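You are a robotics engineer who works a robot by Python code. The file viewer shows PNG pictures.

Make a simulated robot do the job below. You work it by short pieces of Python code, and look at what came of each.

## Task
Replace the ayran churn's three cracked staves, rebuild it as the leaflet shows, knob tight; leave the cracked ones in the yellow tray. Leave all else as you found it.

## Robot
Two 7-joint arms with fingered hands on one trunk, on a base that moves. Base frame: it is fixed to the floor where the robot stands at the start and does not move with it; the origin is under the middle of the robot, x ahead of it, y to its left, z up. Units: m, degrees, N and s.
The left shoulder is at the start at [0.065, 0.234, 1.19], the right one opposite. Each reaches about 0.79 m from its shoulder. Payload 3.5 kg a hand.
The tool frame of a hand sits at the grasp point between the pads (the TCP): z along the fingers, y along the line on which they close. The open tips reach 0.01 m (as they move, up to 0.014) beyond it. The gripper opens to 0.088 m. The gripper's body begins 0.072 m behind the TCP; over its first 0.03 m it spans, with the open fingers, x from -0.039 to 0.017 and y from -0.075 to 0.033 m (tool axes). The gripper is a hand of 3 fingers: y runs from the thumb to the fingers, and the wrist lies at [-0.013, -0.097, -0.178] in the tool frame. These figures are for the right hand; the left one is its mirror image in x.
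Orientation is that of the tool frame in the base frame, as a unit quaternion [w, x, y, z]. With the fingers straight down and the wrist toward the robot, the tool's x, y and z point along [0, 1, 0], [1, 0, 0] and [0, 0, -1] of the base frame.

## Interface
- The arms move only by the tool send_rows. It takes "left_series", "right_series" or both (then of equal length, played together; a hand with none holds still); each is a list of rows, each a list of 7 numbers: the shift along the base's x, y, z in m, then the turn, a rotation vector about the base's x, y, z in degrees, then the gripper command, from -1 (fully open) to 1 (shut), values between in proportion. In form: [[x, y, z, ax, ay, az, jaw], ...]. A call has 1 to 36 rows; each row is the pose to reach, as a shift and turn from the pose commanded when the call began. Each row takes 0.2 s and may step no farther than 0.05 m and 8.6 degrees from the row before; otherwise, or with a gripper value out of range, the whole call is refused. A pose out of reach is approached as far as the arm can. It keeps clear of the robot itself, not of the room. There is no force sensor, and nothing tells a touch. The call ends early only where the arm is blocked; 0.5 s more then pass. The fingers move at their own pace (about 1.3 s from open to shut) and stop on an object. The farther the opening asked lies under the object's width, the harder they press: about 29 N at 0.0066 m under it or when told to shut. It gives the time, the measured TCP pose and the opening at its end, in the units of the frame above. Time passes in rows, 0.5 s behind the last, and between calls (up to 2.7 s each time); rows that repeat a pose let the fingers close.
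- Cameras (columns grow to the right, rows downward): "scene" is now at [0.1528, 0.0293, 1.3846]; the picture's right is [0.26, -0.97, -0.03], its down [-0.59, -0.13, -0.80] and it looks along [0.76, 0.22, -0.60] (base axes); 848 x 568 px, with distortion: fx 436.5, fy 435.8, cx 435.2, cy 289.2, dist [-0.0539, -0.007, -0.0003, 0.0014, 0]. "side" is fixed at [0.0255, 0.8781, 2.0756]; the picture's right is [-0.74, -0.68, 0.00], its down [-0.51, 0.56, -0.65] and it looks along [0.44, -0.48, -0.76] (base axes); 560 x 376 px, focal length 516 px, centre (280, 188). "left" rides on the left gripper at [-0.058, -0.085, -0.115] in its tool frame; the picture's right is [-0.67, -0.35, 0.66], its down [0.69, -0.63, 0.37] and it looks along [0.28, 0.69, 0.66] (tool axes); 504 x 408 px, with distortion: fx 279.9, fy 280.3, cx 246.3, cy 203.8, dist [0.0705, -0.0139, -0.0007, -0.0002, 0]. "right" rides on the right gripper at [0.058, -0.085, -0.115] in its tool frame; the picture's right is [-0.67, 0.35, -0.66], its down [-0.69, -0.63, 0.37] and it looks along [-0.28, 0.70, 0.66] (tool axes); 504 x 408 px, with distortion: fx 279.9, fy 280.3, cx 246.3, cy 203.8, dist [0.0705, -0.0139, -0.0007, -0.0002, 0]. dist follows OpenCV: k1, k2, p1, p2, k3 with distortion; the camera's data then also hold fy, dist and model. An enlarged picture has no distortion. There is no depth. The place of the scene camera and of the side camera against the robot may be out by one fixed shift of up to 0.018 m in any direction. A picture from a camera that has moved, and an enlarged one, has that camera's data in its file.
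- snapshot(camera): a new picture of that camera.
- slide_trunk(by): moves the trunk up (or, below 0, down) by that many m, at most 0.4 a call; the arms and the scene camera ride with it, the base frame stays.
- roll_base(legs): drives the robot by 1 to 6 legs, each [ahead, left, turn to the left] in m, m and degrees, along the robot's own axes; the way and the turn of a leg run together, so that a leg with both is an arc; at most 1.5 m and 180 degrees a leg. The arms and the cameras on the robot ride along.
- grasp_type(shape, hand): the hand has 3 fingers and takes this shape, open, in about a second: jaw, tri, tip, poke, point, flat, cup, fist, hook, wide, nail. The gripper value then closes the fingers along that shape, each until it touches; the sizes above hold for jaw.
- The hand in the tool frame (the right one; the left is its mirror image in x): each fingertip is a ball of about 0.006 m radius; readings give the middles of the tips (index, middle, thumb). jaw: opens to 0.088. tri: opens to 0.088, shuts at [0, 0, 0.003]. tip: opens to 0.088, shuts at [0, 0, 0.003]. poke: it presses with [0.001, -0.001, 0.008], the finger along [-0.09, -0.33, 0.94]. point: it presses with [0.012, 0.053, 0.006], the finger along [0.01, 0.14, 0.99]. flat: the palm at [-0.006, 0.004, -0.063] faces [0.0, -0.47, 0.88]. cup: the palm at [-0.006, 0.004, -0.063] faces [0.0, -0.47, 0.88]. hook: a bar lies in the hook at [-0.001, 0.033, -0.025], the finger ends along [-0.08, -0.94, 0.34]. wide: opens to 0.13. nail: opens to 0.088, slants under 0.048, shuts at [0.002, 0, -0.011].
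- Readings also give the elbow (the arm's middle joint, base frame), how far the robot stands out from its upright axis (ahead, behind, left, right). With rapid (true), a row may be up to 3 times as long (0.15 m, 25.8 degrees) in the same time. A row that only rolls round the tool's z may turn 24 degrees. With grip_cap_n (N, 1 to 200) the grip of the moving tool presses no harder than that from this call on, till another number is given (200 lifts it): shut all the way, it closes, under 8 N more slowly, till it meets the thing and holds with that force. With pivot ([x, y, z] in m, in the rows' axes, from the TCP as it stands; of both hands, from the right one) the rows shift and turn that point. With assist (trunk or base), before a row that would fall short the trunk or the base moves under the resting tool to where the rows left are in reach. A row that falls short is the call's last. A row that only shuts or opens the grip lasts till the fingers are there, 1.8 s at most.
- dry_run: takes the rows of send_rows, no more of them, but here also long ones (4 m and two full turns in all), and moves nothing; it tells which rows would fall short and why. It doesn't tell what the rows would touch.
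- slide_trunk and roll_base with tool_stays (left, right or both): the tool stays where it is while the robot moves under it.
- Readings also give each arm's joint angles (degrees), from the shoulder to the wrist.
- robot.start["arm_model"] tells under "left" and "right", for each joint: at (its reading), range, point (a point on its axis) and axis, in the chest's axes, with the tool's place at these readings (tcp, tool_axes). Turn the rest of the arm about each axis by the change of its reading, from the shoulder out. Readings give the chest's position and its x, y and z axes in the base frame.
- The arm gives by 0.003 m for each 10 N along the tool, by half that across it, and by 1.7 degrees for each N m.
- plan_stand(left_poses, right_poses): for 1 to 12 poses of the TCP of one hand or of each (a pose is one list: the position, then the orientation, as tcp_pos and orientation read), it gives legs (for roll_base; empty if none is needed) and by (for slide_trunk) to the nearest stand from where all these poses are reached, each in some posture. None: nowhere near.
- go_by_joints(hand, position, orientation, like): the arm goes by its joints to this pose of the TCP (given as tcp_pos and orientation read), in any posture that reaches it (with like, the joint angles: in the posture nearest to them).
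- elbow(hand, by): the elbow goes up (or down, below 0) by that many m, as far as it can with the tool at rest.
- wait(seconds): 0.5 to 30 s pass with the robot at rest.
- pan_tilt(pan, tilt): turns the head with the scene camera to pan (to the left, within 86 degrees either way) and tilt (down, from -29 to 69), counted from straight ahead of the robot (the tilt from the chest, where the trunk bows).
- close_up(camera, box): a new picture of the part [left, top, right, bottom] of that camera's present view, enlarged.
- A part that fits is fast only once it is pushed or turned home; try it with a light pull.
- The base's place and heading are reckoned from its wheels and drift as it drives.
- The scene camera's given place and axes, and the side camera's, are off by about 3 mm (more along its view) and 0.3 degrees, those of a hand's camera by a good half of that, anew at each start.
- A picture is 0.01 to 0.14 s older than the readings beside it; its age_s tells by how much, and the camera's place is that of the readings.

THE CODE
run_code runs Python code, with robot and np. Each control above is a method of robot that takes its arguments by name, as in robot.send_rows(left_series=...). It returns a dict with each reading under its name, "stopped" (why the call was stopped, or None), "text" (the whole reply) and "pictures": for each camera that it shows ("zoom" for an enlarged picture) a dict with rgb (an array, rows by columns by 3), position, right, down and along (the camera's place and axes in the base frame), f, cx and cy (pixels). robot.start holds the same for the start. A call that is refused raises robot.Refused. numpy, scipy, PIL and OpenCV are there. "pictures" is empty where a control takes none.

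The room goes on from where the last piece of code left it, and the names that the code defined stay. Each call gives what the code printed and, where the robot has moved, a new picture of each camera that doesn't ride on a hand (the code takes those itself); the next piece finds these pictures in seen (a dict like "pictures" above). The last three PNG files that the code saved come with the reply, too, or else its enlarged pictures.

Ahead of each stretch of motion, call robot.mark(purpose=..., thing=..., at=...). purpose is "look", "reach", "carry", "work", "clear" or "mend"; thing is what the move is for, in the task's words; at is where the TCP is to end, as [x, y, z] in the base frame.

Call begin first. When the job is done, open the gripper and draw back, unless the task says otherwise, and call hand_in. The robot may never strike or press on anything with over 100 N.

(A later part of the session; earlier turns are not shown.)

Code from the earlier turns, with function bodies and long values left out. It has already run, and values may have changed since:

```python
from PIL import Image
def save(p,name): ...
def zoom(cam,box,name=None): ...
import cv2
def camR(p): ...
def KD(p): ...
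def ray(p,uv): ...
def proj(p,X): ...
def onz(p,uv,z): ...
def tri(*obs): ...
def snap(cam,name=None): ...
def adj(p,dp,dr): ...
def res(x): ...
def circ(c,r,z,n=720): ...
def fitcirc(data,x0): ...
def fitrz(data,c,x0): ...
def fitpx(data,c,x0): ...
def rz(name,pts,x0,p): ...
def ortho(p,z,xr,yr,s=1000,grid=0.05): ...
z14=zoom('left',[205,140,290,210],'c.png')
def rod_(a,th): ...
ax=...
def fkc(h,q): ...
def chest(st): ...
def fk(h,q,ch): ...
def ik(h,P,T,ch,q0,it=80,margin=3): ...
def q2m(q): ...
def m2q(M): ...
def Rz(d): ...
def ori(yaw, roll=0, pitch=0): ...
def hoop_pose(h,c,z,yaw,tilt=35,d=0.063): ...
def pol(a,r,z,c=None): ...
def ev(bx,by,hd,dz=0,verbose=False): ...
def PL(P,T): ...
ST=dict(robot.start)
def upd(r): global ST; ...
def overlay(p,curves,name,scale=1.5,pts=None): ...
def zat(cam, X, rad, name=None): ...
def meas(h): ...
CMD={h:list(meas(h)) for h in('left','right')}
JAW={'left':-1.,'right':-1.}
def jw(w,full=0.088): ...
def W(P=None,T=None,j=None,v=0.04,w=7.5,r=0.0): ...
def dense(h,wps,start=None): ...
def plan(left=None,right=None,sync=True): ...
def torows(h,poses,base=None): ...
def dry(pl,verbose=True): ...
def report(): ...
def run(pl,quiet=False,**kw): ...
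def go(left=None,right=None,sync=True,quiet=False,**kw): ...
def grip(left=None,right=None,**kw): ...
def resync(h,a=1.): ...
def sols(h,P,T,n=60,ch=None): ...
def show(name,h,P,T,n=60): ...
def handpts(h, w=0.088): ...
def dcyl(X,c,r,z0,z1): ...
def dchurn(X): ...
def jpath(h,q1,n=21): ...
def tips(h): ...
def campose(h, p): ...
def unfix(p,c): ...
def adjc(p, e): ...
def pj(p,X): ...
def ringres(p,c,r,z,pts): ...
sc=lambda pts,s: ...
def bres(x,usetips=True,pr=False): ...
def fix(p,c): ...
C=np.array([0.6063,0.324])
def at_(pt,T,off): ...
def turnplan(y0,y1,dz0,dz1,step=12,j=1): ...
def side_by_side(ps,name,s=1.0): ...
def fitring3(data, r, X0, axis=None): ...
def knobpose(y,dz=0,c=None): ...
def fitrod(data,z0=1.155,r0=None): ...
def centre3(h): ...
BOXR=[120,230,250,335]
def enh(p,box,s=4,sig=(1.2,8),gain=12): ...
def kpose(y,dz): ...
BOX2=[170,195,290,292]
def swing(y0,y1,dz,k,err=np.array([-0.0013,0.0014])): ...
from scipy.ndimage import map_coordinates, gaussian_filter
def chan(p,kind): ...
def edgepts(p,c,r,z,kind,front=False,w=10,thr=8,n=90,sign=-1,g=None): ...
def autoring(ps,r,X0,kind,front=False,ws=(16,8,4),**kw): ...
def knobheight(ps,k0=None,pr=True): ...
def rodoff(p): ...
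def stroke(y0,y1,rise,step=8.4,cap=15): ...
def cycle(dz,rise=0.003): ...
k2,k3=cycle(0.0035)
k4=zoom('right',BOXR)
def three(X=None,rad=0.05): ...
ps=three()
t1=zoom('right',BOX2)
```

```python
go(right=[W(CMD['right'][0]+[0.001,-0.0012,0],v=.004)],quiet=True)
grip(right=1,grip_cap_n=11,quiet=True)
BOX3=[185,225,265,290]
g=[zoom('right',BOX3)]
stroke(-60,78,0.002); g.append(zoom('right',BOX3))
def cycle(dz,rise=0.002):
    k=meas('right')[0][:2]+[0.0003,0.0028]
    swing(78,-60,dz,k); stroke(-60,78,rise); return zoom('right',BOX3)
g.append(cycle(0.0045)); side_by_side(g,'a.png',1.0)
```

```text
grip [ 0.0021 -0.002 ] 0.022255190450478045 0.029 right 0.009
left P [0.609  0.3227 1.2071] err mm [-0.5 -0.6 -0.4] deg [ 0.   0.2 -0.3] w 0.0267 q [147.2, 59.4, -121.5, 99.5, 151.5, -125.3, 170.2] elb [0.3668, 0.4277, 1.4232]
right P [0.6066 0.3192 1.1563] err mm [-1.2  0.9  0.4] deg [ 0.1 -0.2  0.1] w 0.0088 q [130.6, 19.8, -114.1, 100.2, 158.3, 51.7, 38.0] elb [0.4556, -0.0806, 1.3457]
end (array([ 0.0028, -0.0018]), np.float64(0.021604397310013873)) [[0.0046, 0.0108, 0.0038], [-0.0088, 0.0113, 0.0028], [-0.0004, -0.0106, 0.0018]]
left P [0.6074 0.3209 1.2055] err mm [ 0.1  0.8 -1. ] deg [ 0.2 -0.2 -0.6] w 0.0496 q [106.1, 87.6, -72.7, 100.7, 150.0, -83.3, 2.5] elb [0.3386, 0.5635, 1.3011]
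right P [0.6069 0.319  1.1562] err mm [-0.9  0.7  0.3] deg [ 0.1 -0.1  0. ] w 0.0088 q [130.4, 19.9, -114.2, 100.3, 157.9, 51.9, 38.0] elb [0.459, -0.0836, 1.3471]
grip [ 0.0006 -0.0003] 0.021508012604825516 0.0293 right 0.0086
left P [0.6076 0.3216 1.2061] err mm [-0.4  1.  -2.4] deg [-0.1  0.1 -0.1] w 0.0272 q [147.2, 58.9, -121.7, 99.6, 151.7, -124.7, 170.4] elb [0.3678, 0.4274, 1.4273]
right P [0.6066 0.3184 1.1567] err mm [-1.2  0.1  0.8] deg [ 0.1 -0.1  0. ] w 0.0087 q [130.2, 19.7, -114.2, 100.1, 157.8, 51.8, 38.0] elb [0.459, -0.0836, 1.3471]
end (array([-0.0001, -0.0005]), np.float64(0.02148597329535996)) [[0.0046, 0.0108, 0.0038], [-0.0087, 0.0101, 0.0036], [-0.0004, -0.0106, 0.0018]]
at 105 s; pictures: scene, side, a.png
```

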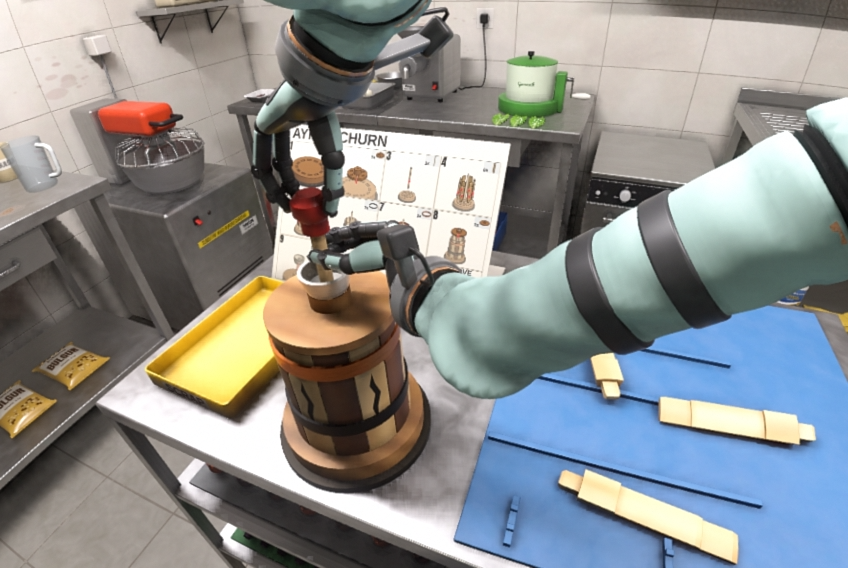

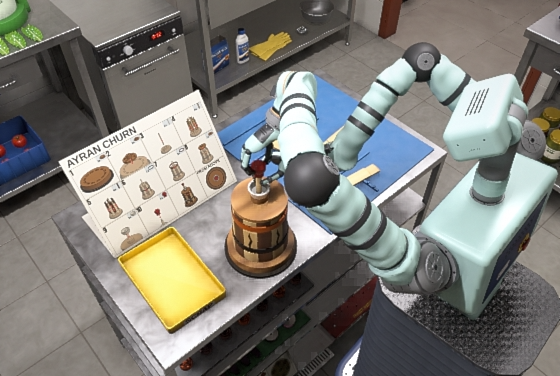

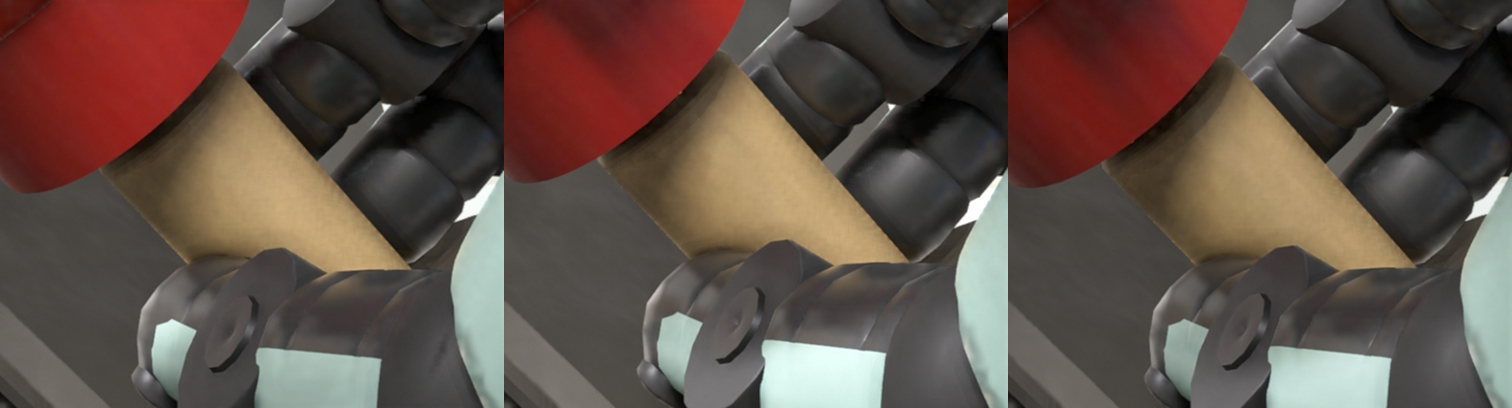

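```python
g=[g[-1]]
g.append(cycle(0.005,0.0035)); side_by_side(g,'a.png',1.4)
```

```text
left P [0.6062 0.3193 1.2055] err mm [-1.1 -0.  -1.5] deg [-0.1 -0.3 -0.3] w 0.0476 q [104.6, 87.2, -70.8, 100.7, 149.5, -83.6, 3.4] elb [0.3398, 0.56, 1.2992]
right P [0.6072 0.319  1.156 ] err mm [-0.6  0.7  0.1] deg [ 0.1 -0.1  0. ] w 0.0081 q [130.1, 19.8, -114.2, 100.2, 157.7, 51.9, 38.0] elb [0.4582, -0.0826, 1.3463]
grip [ 0.0049 -0.0046] 0.023004562435602786 0.0298 right 0.0081
left P [0.612  0.3261 1.2085] err mm [-0.7 -0.2 -2. ] deg [-0.2  0.3  0.1] w 0.0249 q [147.3, 59.0, -122.2, 98.2, 151.5, -125.0, 169.2] elb [0.3672, 0.4273, 1.4219]
right P [0.6085 0.3182 1.158 ] err mm [ 0.7 -0.1  2.1] deg [ 0.2 -0.1  0. ] w 0.0074 q [130.5, 19.9, -114.1, 100.1, 158.2, 51.7, 38.0] elb [0.4558, -0.0866, 1.3455]
end (array([ 0.0037, -0.004 ]), np.float64(0.02132597039215859)) [[0.0046, 0.0108, 0.0038], [-0.0087, 0.0101, 0.0036], [0.0008, -0.0112, 0.0032]]
at 114 s; pictures: scene, side, a.png
```

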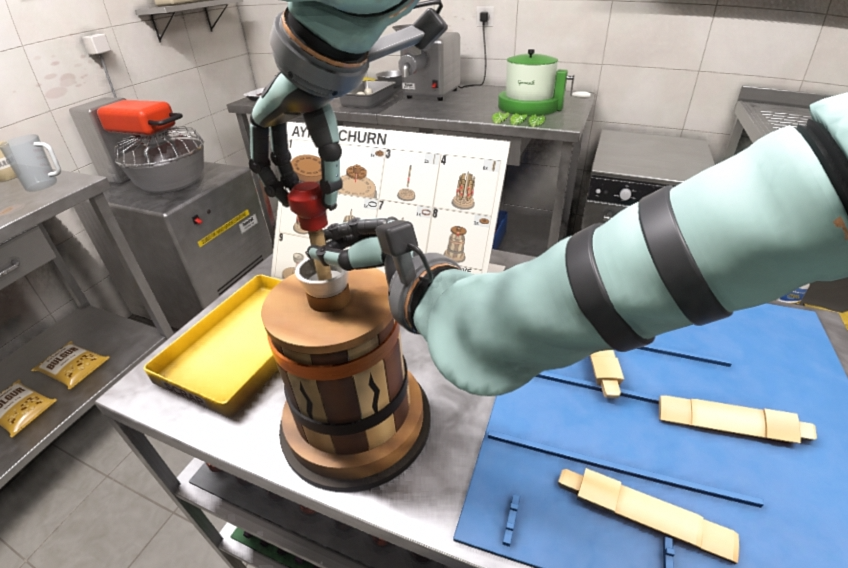

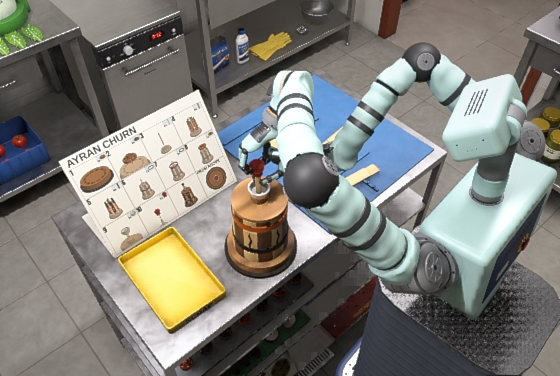

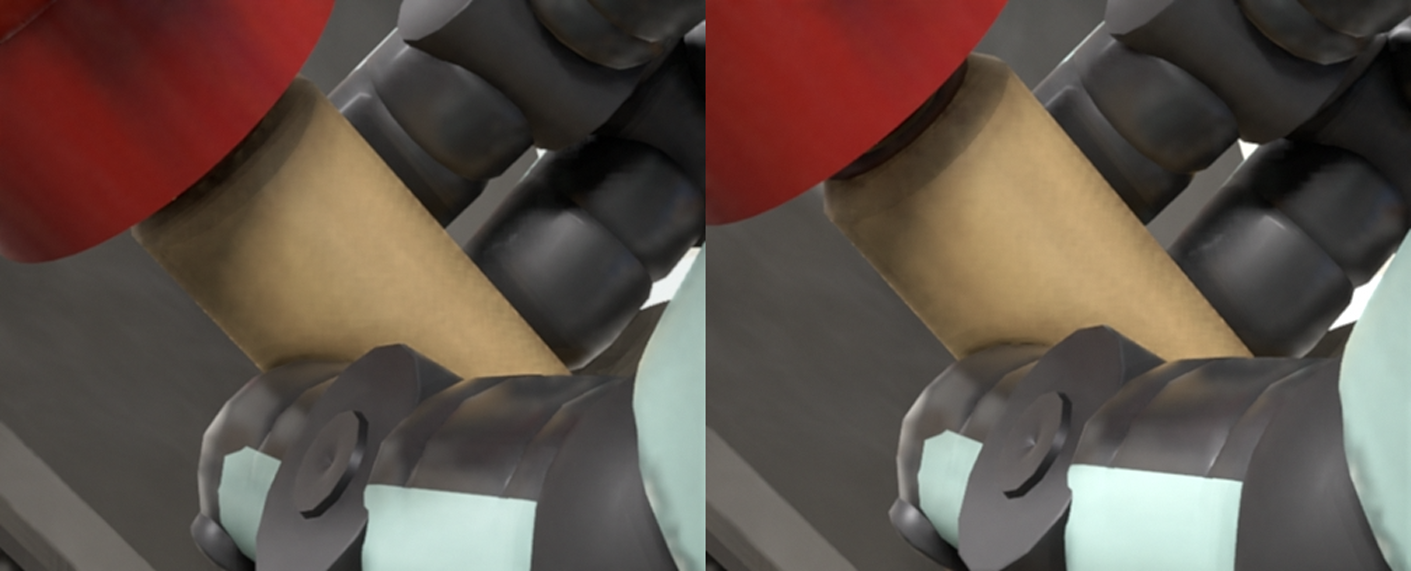

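```python
def cycle2(dz,rise=0.003,repinch=False,y0=-60,y1=78,ry=0.3194):
    if repinch:
        P=CMD['right'][0].copy(); P[:2]+=np.array([0.6068,ry])-meas('right')[0][:2]
        grip(right=jw(0.023),quiet=True)
    swing(y1,y0,dz,[0.6072,0.3225])
    if repinch:
        run({'right':[(P,CMD['right'][1],JAW['right']),(P,CMD['right'][1],1)]},quiet=True,grip_cap_n=11)
        print('height',knobheight(three(),np.r_[C+[0,-.002],1.179],pr=False))
    stroke(y0,y1,rise); return zoom('right',BOX3)
g=[g[-1],cycle2(0.0055,0.003,True)]; side_by_side(g,'a.png',1.4)
```

```text
left P [0.6056 0.32   1.2078] err mm [-2.  -0.6  0.3] deg [ 0.2 -0.2 -0.3] w 0.05 q [105.7, 87.4, -71.6, 100.6, 150.0, -83.9, 3.4] elb [0.3369, 0.5633, 1.2998]
right P [0.6072 0.3182 1.1568] err mm [-0.6 -0.1  0.9] deg [ 0.1 -0.1  0. ] w 0.0214 q [130.5, 20.0, -114.2, 100.4, 158.0, 51.9, 38.0] elb [0.4596, -0.0837, 1.3453]
height (array([0.6077, 0.3223, 1.1776]), array([0.6074, 0.3234, 1.1333]))
grip [ 0.0018 -0.0008] 0.021054946332285558 0.0276 right 0.0079
left P [0.6084 0.3211 1.209 ] err mm [-1.4 -0.9 -1.5] deg [-0.3  0.3 -0.2] w 0.0265 q [147.1, 59.1, -121.3, 99.0, 152.1, -125.4, 170.4] elb [0.3643, 0.4289, 1.4285]
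right P [0.6061 0.3196 1.1566] err mm [0.  0.1 0.7] deg [ 0.1 -0.1  0. ] w 0.008 q [130.3, 19.7, -114.2, 100.3, 158.0, 52.0, 37.9] elb [0.4561, -0.0815, 1.346]
end (array([ 0.0032, -0.0022]), np.float64(0.021588903051924558)) [[0.006, 0.01, 0.003], [-0.0088, 0.0117, 0.0045], [0.0014, -0.011, 0.0033]]
at 126 s; pictures: scene, side, a.png
```

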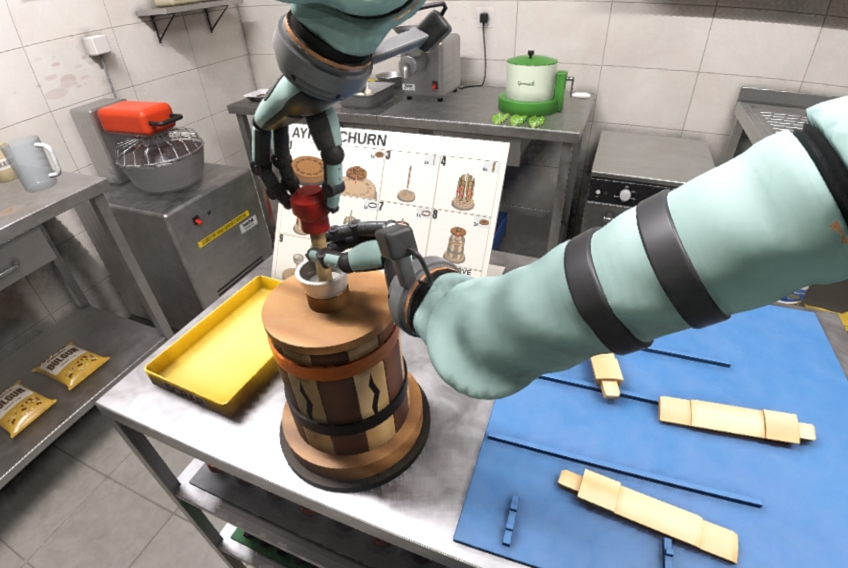

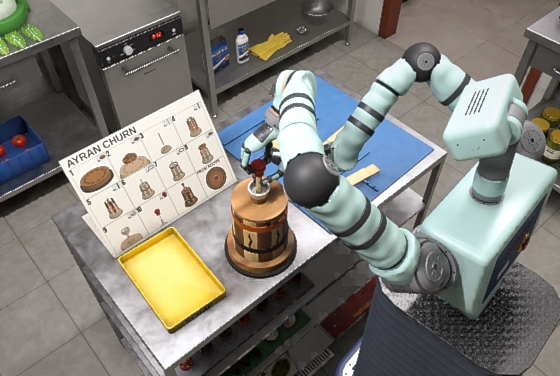

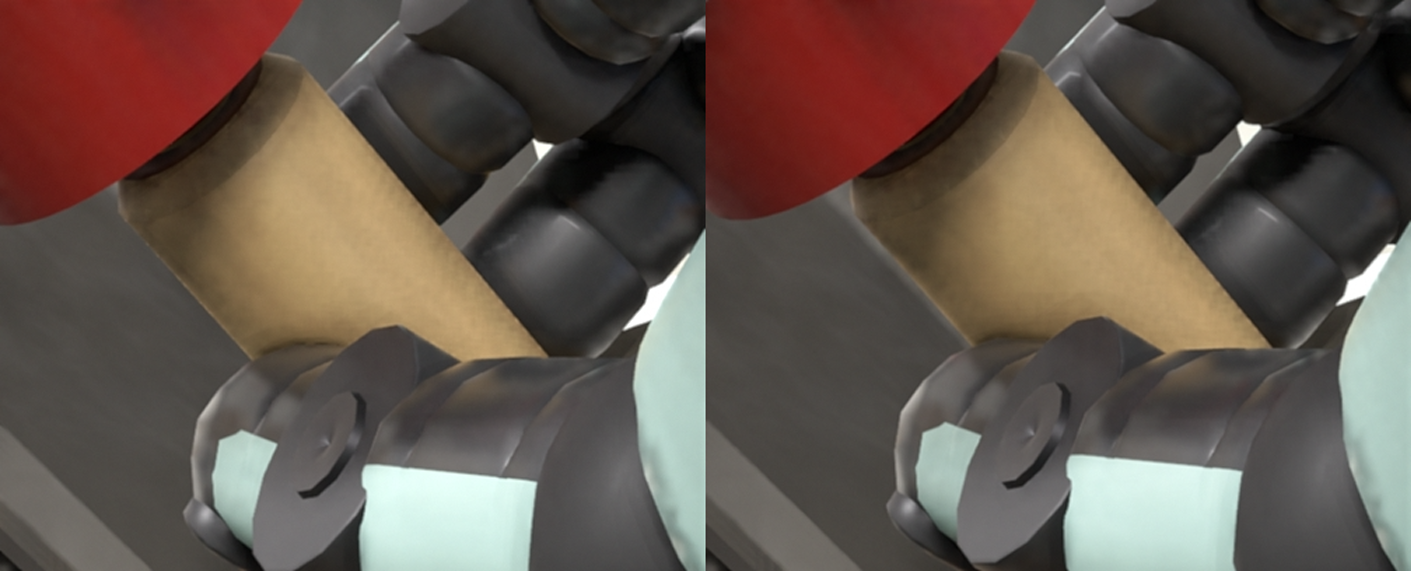

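```python
robot.mark(purpose='work',thing='knob (lift it off the stud)',at=[0.608,0.322,1.215])
go(left=[W(CMD['left'][0]+[0,0,0.005],v=.0035)]); print(centre3('left'),ST['right_fingertips'])
g=[g[-1],zoom('right',BOX3)]; side_by_side(g,'a.png',1.4)
```

```text
left P [0.6081 0.3218 1.2116] err mm [-1.7 -0.2 -3.9] deg [-0.3  0.3 -0.4] w 0.0264 q [147.4, 59.2, -121.3, 98.8, 152.2, -125.7, 170.0] elb [0.3641, 0.428, 1.4269]
right P [0.6064 0.3186 1.1566] err mm [ 0.3 -0.9  0.7] deg [ 0.2 -0.2  0. ] w 0.008 q [130.4, 19.7, -114.1, 100.2, 158.0, 52.0, 37.9] elb [0.4561, -0.0815, 1.346]
(array([ 0.0032, -0.0022]), np.float64(0.021588903051924558)) [[0.006, 0.01, 0.003], [-0.0088, 0.0117, 0.0045], [0.0022, -0.01, 0.0021]]
at 127 s; pictures: scene, side, a.png
```

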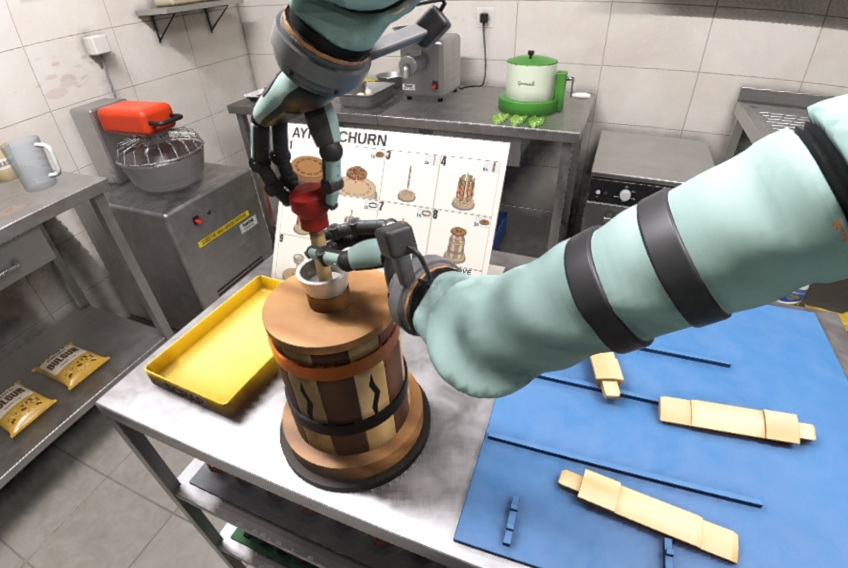

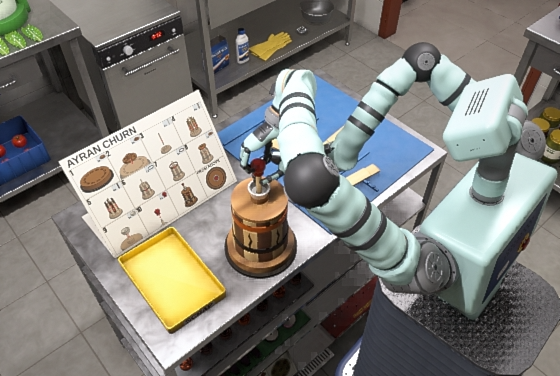

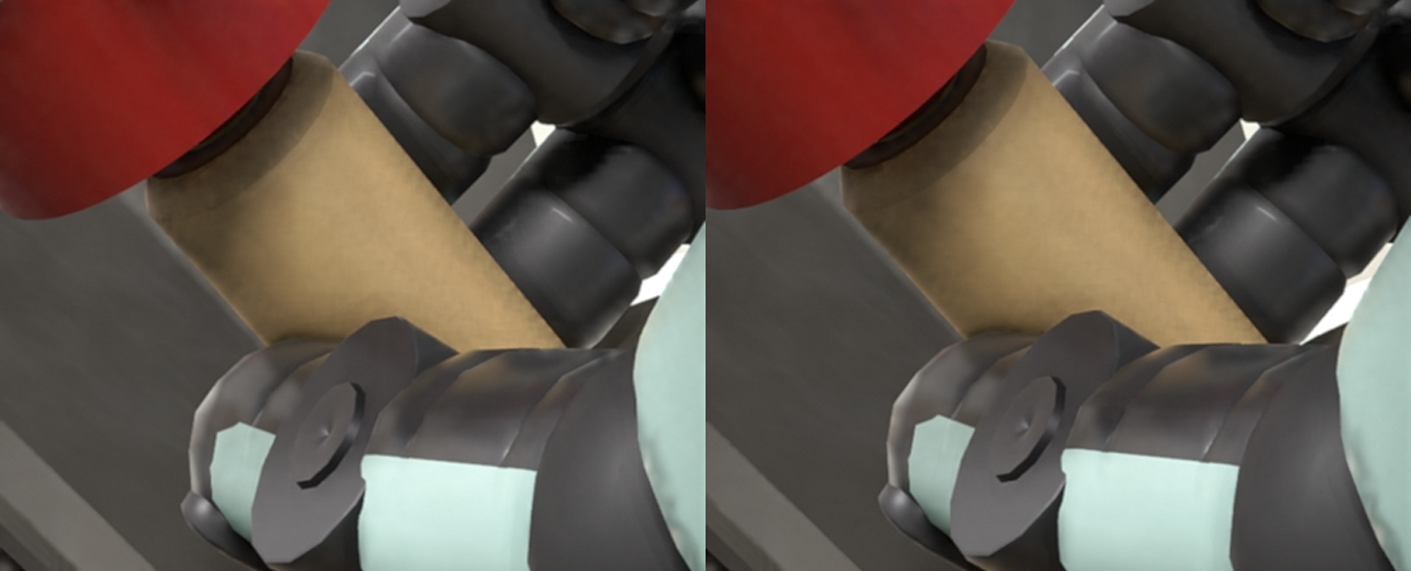

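```python
def gapmeas(p,dbg=None):
    im=gaussian_filter(np.asarray(p['rgb']).astype('float32'),(0.8,0.8,0))+4
    r,gc,b=im[...,0],im[...,1],im[...,2]
    wood=(r/b>1.45)&(r/gc<1.5)&(r/gc>1.05)&(r>45); red=(r/gc>1.9)
    up=np.array([-0.665,-0.747]); up/=np.linalg.norm(up); lat=np.array([-up[1],up[0]])
    n,lab,stt,_=cv2.connectedComponentsWithStats(wood.astype('uint8')); k=1+stt[1:,4].argmax()
    yy,xx=np.nonzero(lab==k); s=xx*up[0]+yy*up[1]; t=xx*lat[0]+yy*lat[1]
    top=np.percentile(s,99); sel=(s<top-35)&(s>top-70); t0,t1=np.percentile(t[sel],[0.5,99.5]); tc=(t0+t1)/2
    ss=np.arange(top-80,top+120,0.25); prof=np.zeros((len(ss),3))
    for dt in np.arange(-8,9,2):
        q=ss[:,None]*up+(tc+dt)*lat
        prof+=np.c_[tuple(map_coordinates(im[...,c],[q[:,1],q[:,0]],order=1,mode='nearest') for c in range(3))]/9
    rr=prof[:,0]/prof[:,1]; ir=np.argmax(rr>2.0); rb=prof[:ir,0]-prof[:ir,2]
    d=-np.gradient(gaussian_filter(np.log(prof[:ir-8,1]),3)); 
    if dbg is not None: dbg.append((ss-ss[ir],prof))
    # wood end: last place where it is still wood-coloured
    ratio=prof[:ir,0]/prof[:ir,2]; iw=np.argmax(ratio<1.38) if (ratio<1.38).any() else ir
    sc_=(t1-t0)/13.8
    return round(float((ss[ir]-ss[iw])/sc_),2),round(float(tc),1),round(float(sc_),1)
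dbg=[]
for k in g: print(gapmeas(k,dbg))
import matplotlib; matplotlib.use('Agg'); import matplotlib.pyplot as plt
fig,ax=plt.subplots(2,1,figsize=(9,6))
for s_,pr in dbg: ax[0].plot(s_,pr[:,1]); ax[1].plot(s_,pr[:,0]/pr[:,2])
ax[0].set_xlim(-70,20);ax[1].set_xlim(-70,20); plt.savefig('a.png')
```

```text
(0.0, 62.2, 11.9)
(0.0, 61.1, 11.9)
Traceback (most recent call last):
  File "code54", line 23, in <module>
    import matplotlib; matplotlib.use('Agg'); import matplotlib.pyplot as plt
    ^^^^^^^^^^^^^^^^^
ModuleNotFoundError: No module named 'matplotlib'
at 127 s; pictures: none, as the robot has not moved
```

```python
for s_,pr in dbg:
    print([ (int(a),int(pr[np.abs(s_-a).argmin(),0]),int(pr[np.abs(s_-a).argmin(),1]),int(pr[np.abs(s_-a).argmin(),2])) for a in range(-50,6,2)])
```

```text
[(-50, 131, 109, 79), (-48, 126, 106, 77), (-46, 116, 98, 72), (-44, 99, 83, 61), (-42, 89, 75, 55), (-40, 82, 70, 51), (-38, 78, 66, 49), (-36, 76, 64, 47), (-34, 75, 63, 46), (-32, 73, 61, 45), (-30, 71, 59, 43), (-28, 69, 56, 41), (-26, 67, 54, 40), (-24, 66, 53, 39), (-22, 65, 53, 38), (-20, 64, 51, 36), (-18, 63, 50, 35), (-16, 56, 43, 30), (-14, 37, 25, 16), (-12, 31, 19, 13), (-10, 32, 22, 16), (-8, 31, 22, 17), (-6, 28, 21, 16), (-4, 31, 23, 16), (-2, 33, 25, 16), (0, 33, 15, 9), (2, 66, 17, 14), (4, 122, 36, 32)]
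[(-50, 129, 107, 77), (-48, 124, 103, 75), (-46, 113, 95, 69), (-44, 97, 81, 58), (-42, 89, 75, 54), (-40, 83, 70, 51), (-38, 78, 66, 47), (-36, 76, 63, 46), (-34, 73, 61, 45), (-32, 71, 59, 43), (-30, 69, 57, 42), (-28, 68, 56, 41), (-26, 66, 53, 39), (-24, 64, 52, 38), (-22, 63, 50, 36), (-20, 62, 49, 34), (-18, 61, 48, 33), (-16, 57, 44, 30), (-14, 37, 25, 15), (-12, 32, 21, 14), (-10, 31, 21, 16), (-8, 27, 20, 15), (-6, 26, 20, 15), (-4, 29, 23, 15), (-2, 29, 21, 13), (0, 27, 13, 10), (2, 36, 10, 8), (4, 82, 23, 21)]
at 127 s; pictures: none, as the robot has not moved
```

```python
def gap(p):
    dbg=[]; _,tc,sc_=gapmeas(p,dbg); s_,pr=dbg[0]
    m=np.abs(s_)<8; er=s_[m][np.gradient(pr[:,0])[m].argmax()]
    m=(s_<er-6); d=-np.gradient(gaussian_filter(np.log(pr[:,1]),2)); ew=s_[m][d[m].argmax()]
    return round(float((er-ew)/11.9),2),tc
print([gap(k) for k in g])
robot.mark(purpose='work',thing='knob (unscrew)',at=[0.607,0.322,1.209])
go(left=[W(CMD['left'][0]+[0,0,-0.006],v=.006)],quiet=True)
G=[gap(g[0])]; NS=10; g=[g[0]]
for i in range(2):
    g.append(cycle2(0.006+0.0005*i,0.003)); G.append(gap(g[-1])); NS+=1; print('stroke',NS,G[-1])
    if G[-1][0]-G[-2][0]>0.95 or abs(G[-1][1]-G[0][1])>14: break
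side_by_side(g,'a.png',1.0)
```

```text
[(1.41, 62.2), (1.55, 61.1)]
left P [0.6063 0.3201 1.2076] err mm [-1.3 -0.5 -0.4] deg [ 0.1 -0.2 -0.5] w 0.0502 q [104.5, 87.3, -70.4, 100.4, 149.9, -84.2, 3.4] elb [0.3393, 0.5623, 1.2996]
right P [0.6051 0.3189 1.1556] err mm [-1.  -0.6 -0.3] deg [ 0.1 -0.1  0. ] w 0.0079 q [130.3, 19.7, -114.2, 100.4, 157.9, 52.2, 37.9] elb [0.4561, -0.0815, 1.346]
grip [ 0.0016 -0.0005] 0.021470528467443028 0.0288 right 0.0079
left P [0.6086 0.3228 1.2087] err mm [-1.   1.2 -2.3] deg [-0.4  0.4 -0.2] w 0.0268 q [147.4, 59.0, -121.6, 98.8, 152.3, -125.5, 169.9] elb [0.3659, 0.4273, 1.4264]
right P [0.6057 0.3197 1.1562] err mm [-0.4  0.2  0.3] deg [ 0.1 -0.1  0. ] w 0.0081 q [130.6, 19.7, -114.1, 100.2, 158.2, 52.0, 37.8] elb [0.4561, -0.0815, 1.346]
end (array([ 0.0008, -0.0013]), np.float64(0.021457368133608185)) [[0.006, 0.01, 0.003], [-0.0088, 0.0117, 0.0045], [0.0027, -0.0099, 0.0027]]
stroke 11 (2.14, 64.4)
left P [0.608  0.3206 1.2076] err mm [ 0.4  0.  -0.9] deg [-0.1 -0.3 -0.2] w 0.0502 q [104.0, 87.2, -70.0, 100.5, 149.4, -83.9, 3.5] elb [0.3385, 0.5651, 1.2998]
right P [0.6049 0.3196 1.1561] err mm [-1.2  0.1  0.2] deg [ 0.1 -0.1  0. ] w 0.0084 q [130.0, 19.5, -114.2, 100.2, 157.8, 52.2, 37.9] elb [0.4616, -0.0846, 1.3457]
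grip [-0.0004 -0.0014] 0.020923370387740663 0.0278 right 0.0084
left P [0.6071 0.3216 1.2104] err mm [ 0.2 -0.7 -1.1] deg [-0.1  0.2 -0.1] w 0.0263 q [149.0, 58.4, -123.9, 99.0, 152.1, -123.4, 168.4] elb [0.3617, 0.4211, 1.432]
right P [0.6055 0.3192 1.1562] err mm [-0.6 -0.3  0.3] deg [ 0.2 -0.1  0. ] w 0.0086 q [130.3, 19.5, -114.2, 100.1, 158.0, 52.1, 37.9] elb [0.4568, -0.0805, 1.346]
end (array([-0.0005, -0.0017]), np.float64(0.02129501081632115)) [[0.0053, 0.0092, 0.0028], [-0.0089, 0.0098, 0.0032], [0.0011, -0.0113, 0.003]]
stroke 12 (5.38, 62.1)
at 146 s; pictures: scene, side, a.png
```

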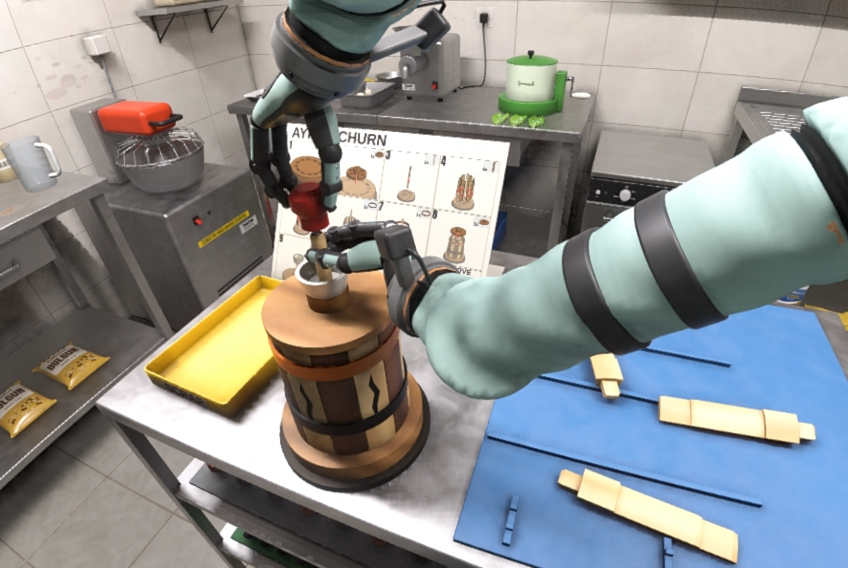

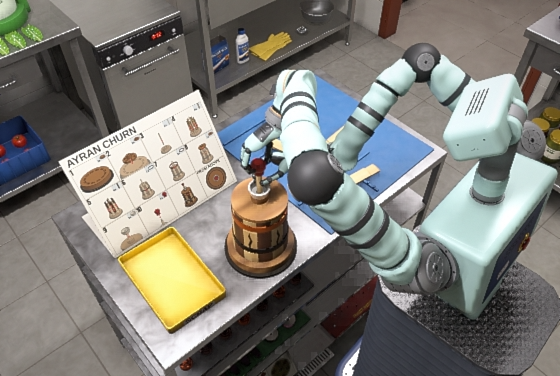

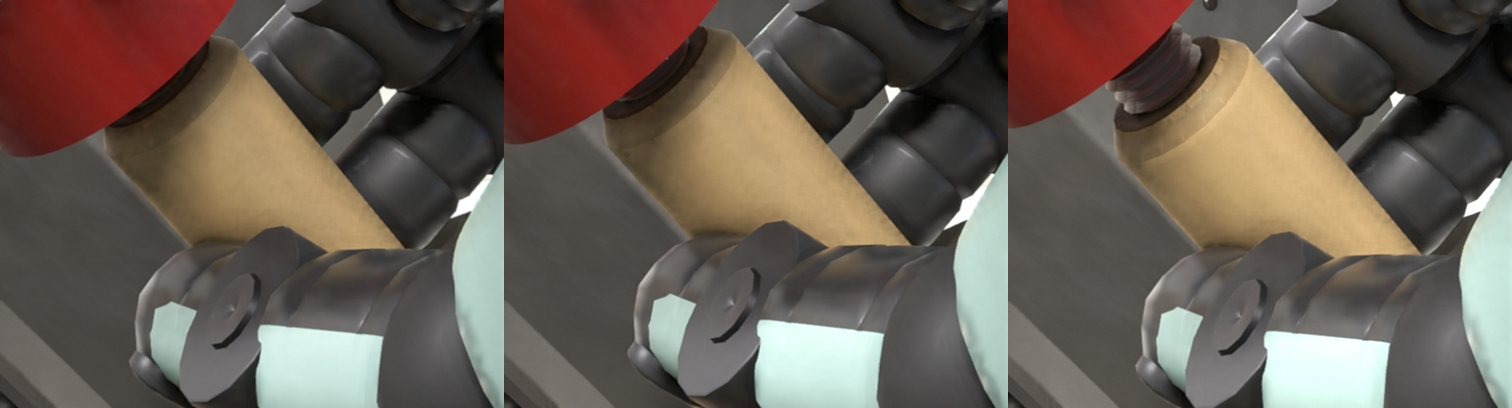

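```python
robot.mark(purpose='carry',thing='knob',at=[0.74,0.41,0.915])
go(left=[W(CMD['left'][0]+[0,0,0.012],v=.004),W(CMD['left'][0]+[0,0,0.03],v=.012)])
ps=three(np.r_[C,1.2],0.05); P,T=meas('left')
a=autoring(ps,0.0124,P+[0,0,-0.03],'red',True,ws=(24,10,4)); print(a,'in tool',(a[0]-P)@T); KN_TOOL=(a[0]-P)@T
overlay(ps[1],[circ(a[0],0.0124,a[0][2])],'a.png',1.5)
zd=zat('side',[0.72,0.48,0.9],0.19,'b.png'); zs=zat('scene',[0.72,0.56,0.9],0.17,'c.png')
```

```text
left P [0.6061 0.3211 1.2409] err mm [-0.8 -1.2 -0.6] deg [-0.2  0.3 -0.3] w 0.0268 q [152.2, 57.5, -125.0, 95.1, 156.1, -126.9, 166.3] elb [0.3528, 0.4182, 1.4393]
right P [0.6052 0.3197 1.1562] err mm [-0.9  0.2  0.3] deg [ 0.1 -0.1  0. ] w 0.0095 q [130.3, 19.5, -114.1, 100.1, 158.1, 52.0, 37.9] elb [0.4568, -0.0805, 1.346]
(array([0.6056, 0.3186, 1.2126]), [6, 12, 33], 0.08) in tool [-0.0002 -0.0024  0.0283]
at 148 s; pictures: scene, side, a.png, b.png, c.png
```

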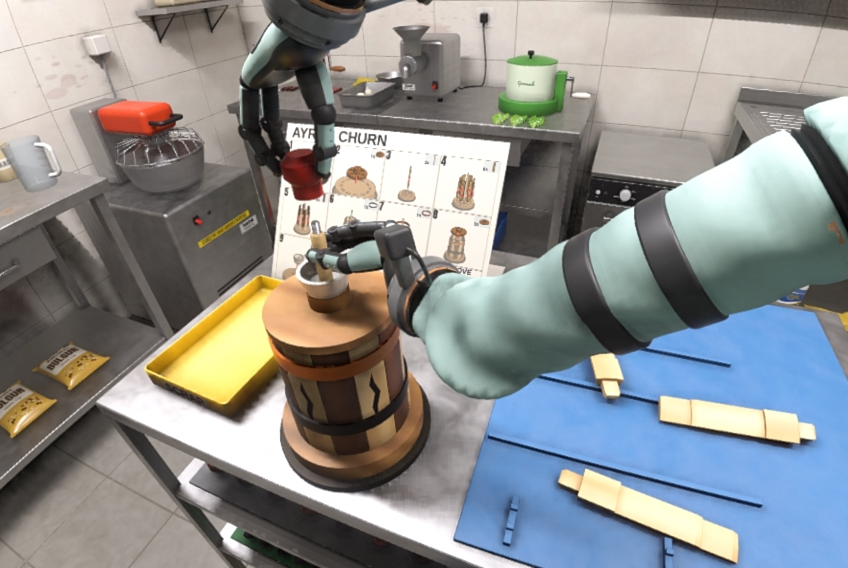

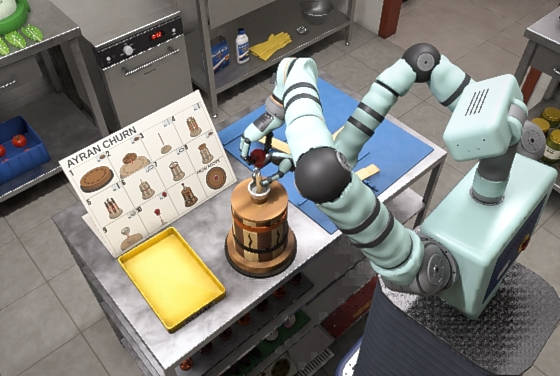

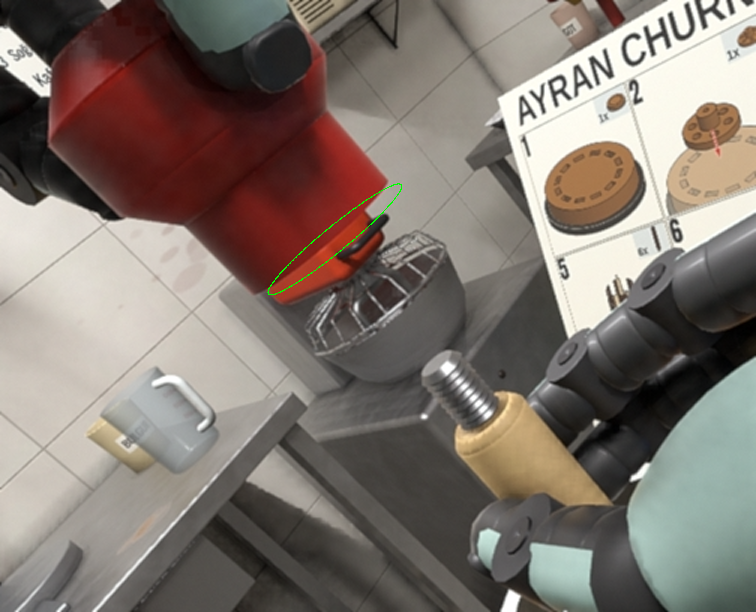

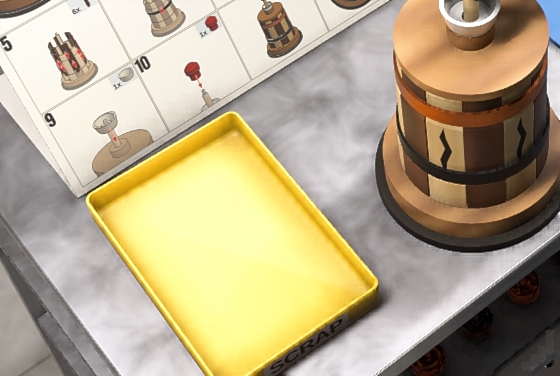

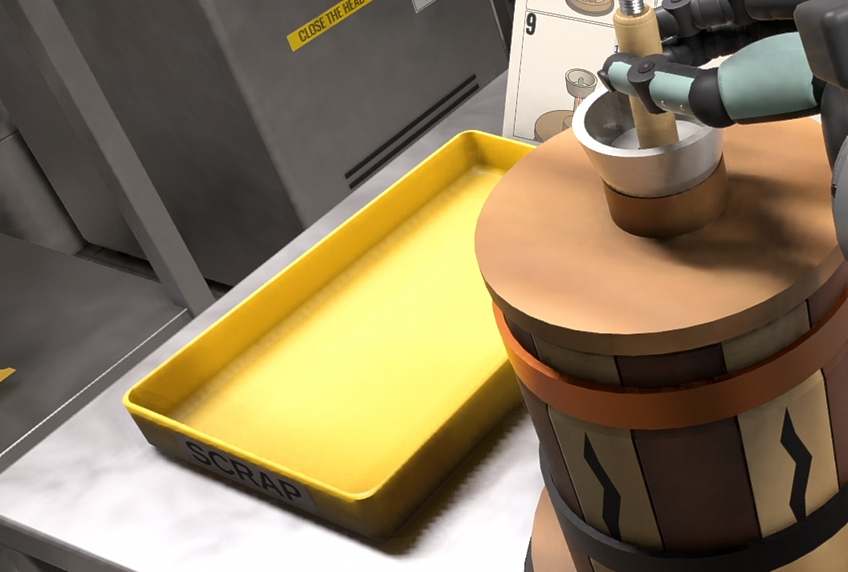

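```python
a=tri((zd,(87,197)),(zs,(468,130))); b=tri((zd,(378,283)),(zs,(366,500))); print(a,b); zt=(a[0][2]+b[0][2])/2
TRAY=[b[0],onz(zd,(232,111),zt),a[0],onz(zs,(123,401),zt)]; print(TRAY)
print('leaflet foot',onz(zd,(78,196),0.886),onz(zd,(385,3),0.886))
print('table',tri((zd,(378,306)),(zs,(380,540))))
KPARK=np.array([0.745,0.40]); ZT=0.885
def clear(h,poses,w,fn):
    s=handpts(h,w); return round(float(min((fn(s[:,:3]@T.T+p)-s[:,3]).min() for p,T,j in poses)),3)
pl=plan(left=[W([0.66,0.42,1.23],ori(10),r=.05),W([0.745,0.42,1.12],ori(-55),r=.05),W(np.r_[KPARK,0.97],ori(-60),r=.02),W(np.r_[KPARK,ZT+0.027+0.012],v=.02)],right=[W(CMD['right'][0],j=jw(0.03))])
dry(pl); print([clear('left',[q],0.035,dchurn) for q in pl['left']])
```

```text
(array([0.8433, 0.6185, 0.9133]), [0.0003, 0.0003]) (array([0.5666, 0.4929, 0.9142]), [0.0, 0.0])
[array([0.5666, 0.4929, 0.9142]), array([0.82  , 0.4566, 0.9137]), array([0.8433, 0.6185, 0.9133]), array([0.5903, 0.6549, 0.9137])]
leaflet foot [0.8706 0.6174 0.886 ] [0.8295 0.2352 0.886 ]
table (array([0.5662, 0.4981, 0.8805]), [0.0013, 0.0013])
dry 24 rows: every row is in reach
left fingertips at the last pose, as now bent (base frame): [[0.749, 0.381, 0.92], [0.761, 0.39, 0.92], [0.732, 0.42, 0.92]]
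right fingertips at the last pose, as now bent (base frame): [[0.616, 0.323, 1.16], [0.616, 0.321, 1.147], [0.595, 0.322, 1.157]]
[0.026, 0.025, 0.024, 0.023, 0.028, 0.036, 0.045, 0.054, 0.062, 0.073, 0.08, 0.087, 0.083, 0.079, 0.08, 0.084, 0.085, 0.081, 0.077, 0.066, 0.04, 0.032, 0.032, 0.032]
at 148 s; pictures: scene, side
```

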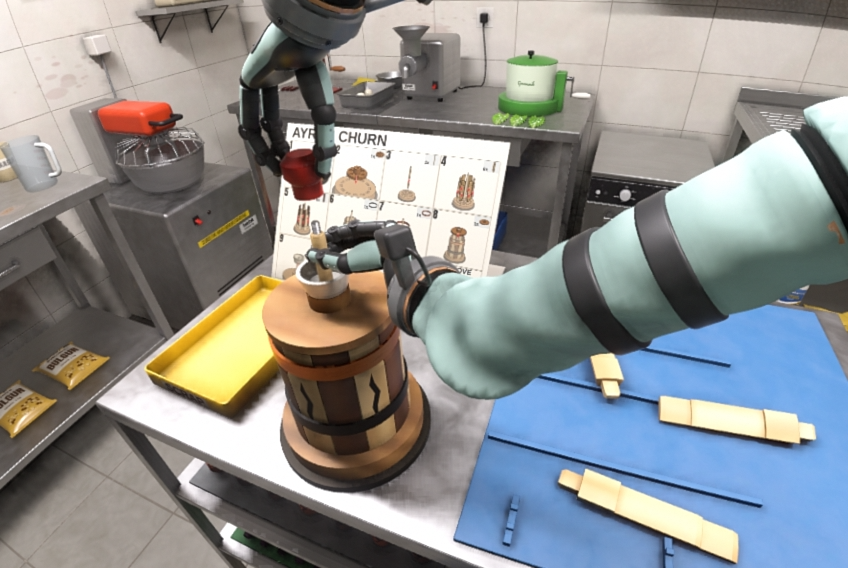

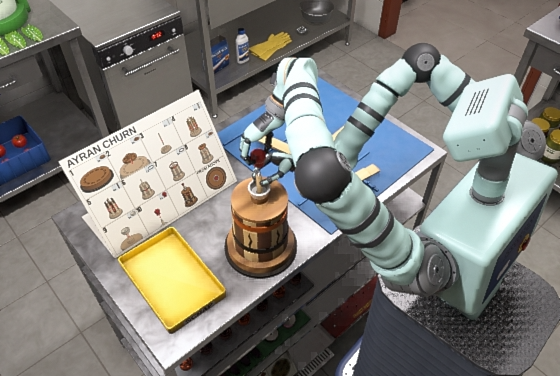

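```python
def axisang(h,P,T):
    q,e=ik(h,P,T,chest(ST),np.radians(ST[h+'_joint angles'])); return np.round(np.degrees(q)),e
p,T,pts,axs=fk('right',np.radians(ST['right_joint angles']),chest(ST)); print('forearm axis',-axs[4],axs[4],'hand axis',axs[6])
for yaw,roll in[(20,50),(30,45),(35,45),(40,40),(45,35),(55,35),(30,30)]:
    T=ori(yaw,roll); Pp=np.r_[C,1.125]-T[:,2]*0.055
    pl2=plan(right=[W(CMD['right'][0]+[0,-0.03,0.005],j=jw(0.06),r=.02),W(Pp,T,jw(0.072)),W(np.r_[C,1.125],ori(yaw,35)),W(np.r_[C,1.23]),W([0.6,0.1,1.15],ori(10,35)),W(*hoop_pose('right',C,0.96,10,40))])
    r=dry(pl2,False); print(yaw,roll,axisang('right',Pp,T),r['text'].split('\n')[0][:200])
```

```text
forearm axis [-0.0809 -0.7475  0.6593] [ 0.0809  0.7475 -0.6593] hand axis [ 0.6012  0.7917 -0.1083]
20 50 (array([ 135.,   27., -115.,   87.,  160.,   -4.,   42.]), np.float64(4.948551684001304e-05)) right hand would fall short: row 21, 22, 23 (row 21: the arm would meet the robot's body; short by 0.007 m and 0.0 degrees; another posture of the arm reaches the last pose; with assist the robot look
30 45 (array([ 126.,   26., -103.,   77.,  154.,  -23.,   41.]), np.float64(8.642813492832075e-06)) every row is in reach
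35 45 (array([119.,  25., -94.,  71., 150., -33.,  40.]), np.float64(5.610538756054468e-05)) every row is in reach
40 40 (array([119.,  22., -91.,  64., 152., -42.,  36.]), np.float64(3.727578096480731e-05)) every row is in reach
45 35 (array([119.,  19., -89.,  58., 153., -51.,  32.]), np.float64(1.5999114646232175e-05)) right hand would fall short: row 13 (row 13: the arm would meet the other arm; short by 0.01 m and 0.0 degrees; another posture of the arm reaches the last pose; with assist the robot looks for a plac
55 35 (array([114.,  10., -75.,  41., 154., -70.,  24.]), np.float64(0.00015937926824763333)) right hand would fall short: row 14, 15 (row 14: the arm would meet the other arm; short by 0.021 m and 0.0 degrees; another posture of the arm reaches the last pose; with assist the robot looks for a
30 30 (array([ 139.,   19., -114.,   71.,  161.,  -31.,   42.]), np.float64(4.5357924492994765e-05)) every row is in reach
at 148 s; pictures: scene, side
```

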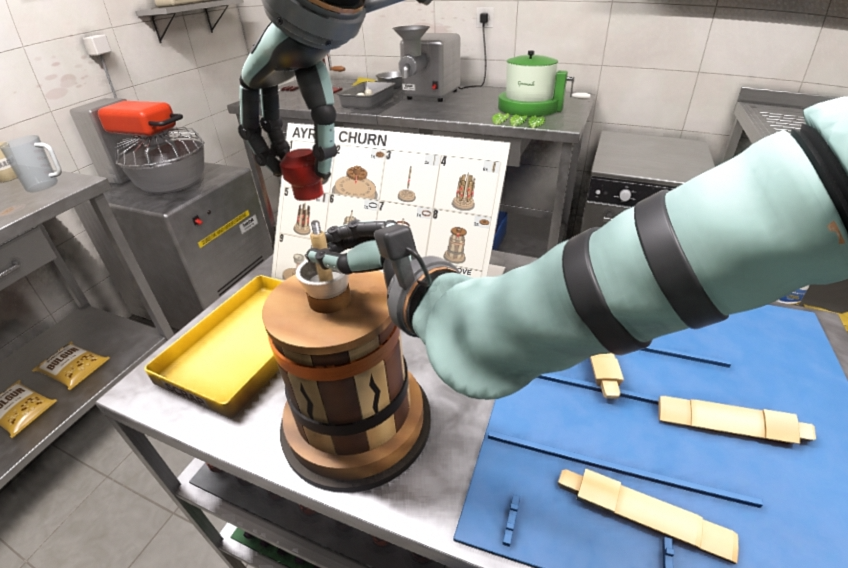

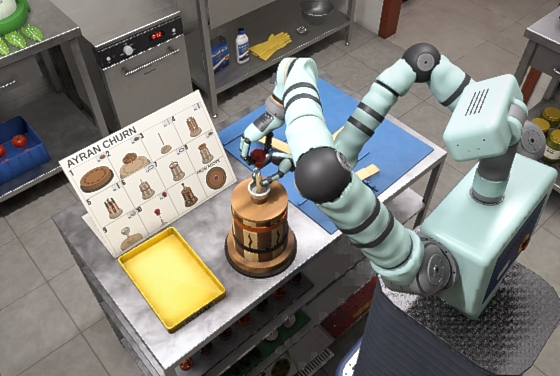

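```python
def W(P=None,T=None,j=None,v=0.04,w=7.5,r=0.0,n=0): return dict(P=None if P is None else np.array(P,float),T=T,j=j,v=v,w=w,r=r,n=n)
C=np.array([0.6068,0.3232])
TC=ori(30,38); Pp=np.r_[C,1.125]-ori(32,45)[:,2]*0.06
pl=plan(left=[W([0.66,0.42,1.23],ori(10),r=.05),W([0.745,0.42,1.12],ori(-55),r=.05),W(np.r_[KPARK,0.97],ori(-60),r=.02),W(np.r_[KPARK,ZT+0.027+0.01],v=.02)],
        right=[W(j=jw(0.04),n=3),W(CMD['right'][0]+[0,-0.035,0.008],j=jw(0.06),v=.015,r=.02),W(Pp,ori(32,45),jw(0.074),w=5),W(np.r_[C,1.125]-TC[:,2]*0.05,TC,w=4)],sync=False)
dry(pl); print(min(clear('right',[q],0.07,lambda X:dcyl(X,C,0.007,1,1.19)) for q in pl['right'][4:]))
run(pl)
RINGS=[(0.0269,1.1343),(0.0215,1.1124),(0.0215,1.0943),(0.0695,1.0943)]
zl=zat('left',np.r_[KPARK,0.9],0.07,'a.png')
zr=zat('right',[*C,1.12],0.07); overlay(zr,[circ(C,r,z,300) for r,z in RINGS],'b.png',2,tips('right'))
zd=zat('side',np.r_[KPARK,0.91],0.1,'c.png')
```

```text
dry 24 rows: every row is in reach
left fingertips at the last pose, as now bent (base frame): [[0.749, 0.381, 0.918], [0.761, 0.39, 0.918], [0.732, 0.42, 0.918]]
right fingertips at the last pose, as now bent (base frame): [[0.628, 0.307, 1.165], [0.633, 0.297, 1.156], [0.612, 0.293, 1.163]]
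0.034
left P [0.742  0.3991 0.9197] err mm [-3.  -0.9 -2.3] deg [ 0.3 -0.2 -0.2] w 0.0262 q [73.4, 63.7, -74.2, 62.5, 142.6, -63.8, -42.9] elb [0.4228, 0.5225, 1.1641]
right P [0.622  0.2969 1.1644] err mm [-0.2  0.4 -0. ] deg [0.2 0.  0.1] w 0.0754 q [126.0, 25.2, -98.4, 75.9, 136.2, -30.6, 57.2] elb [0.4672, -0.1103, 1.343]
at 153 s; pictures: scene, side, a.png, b.png, c.png
```

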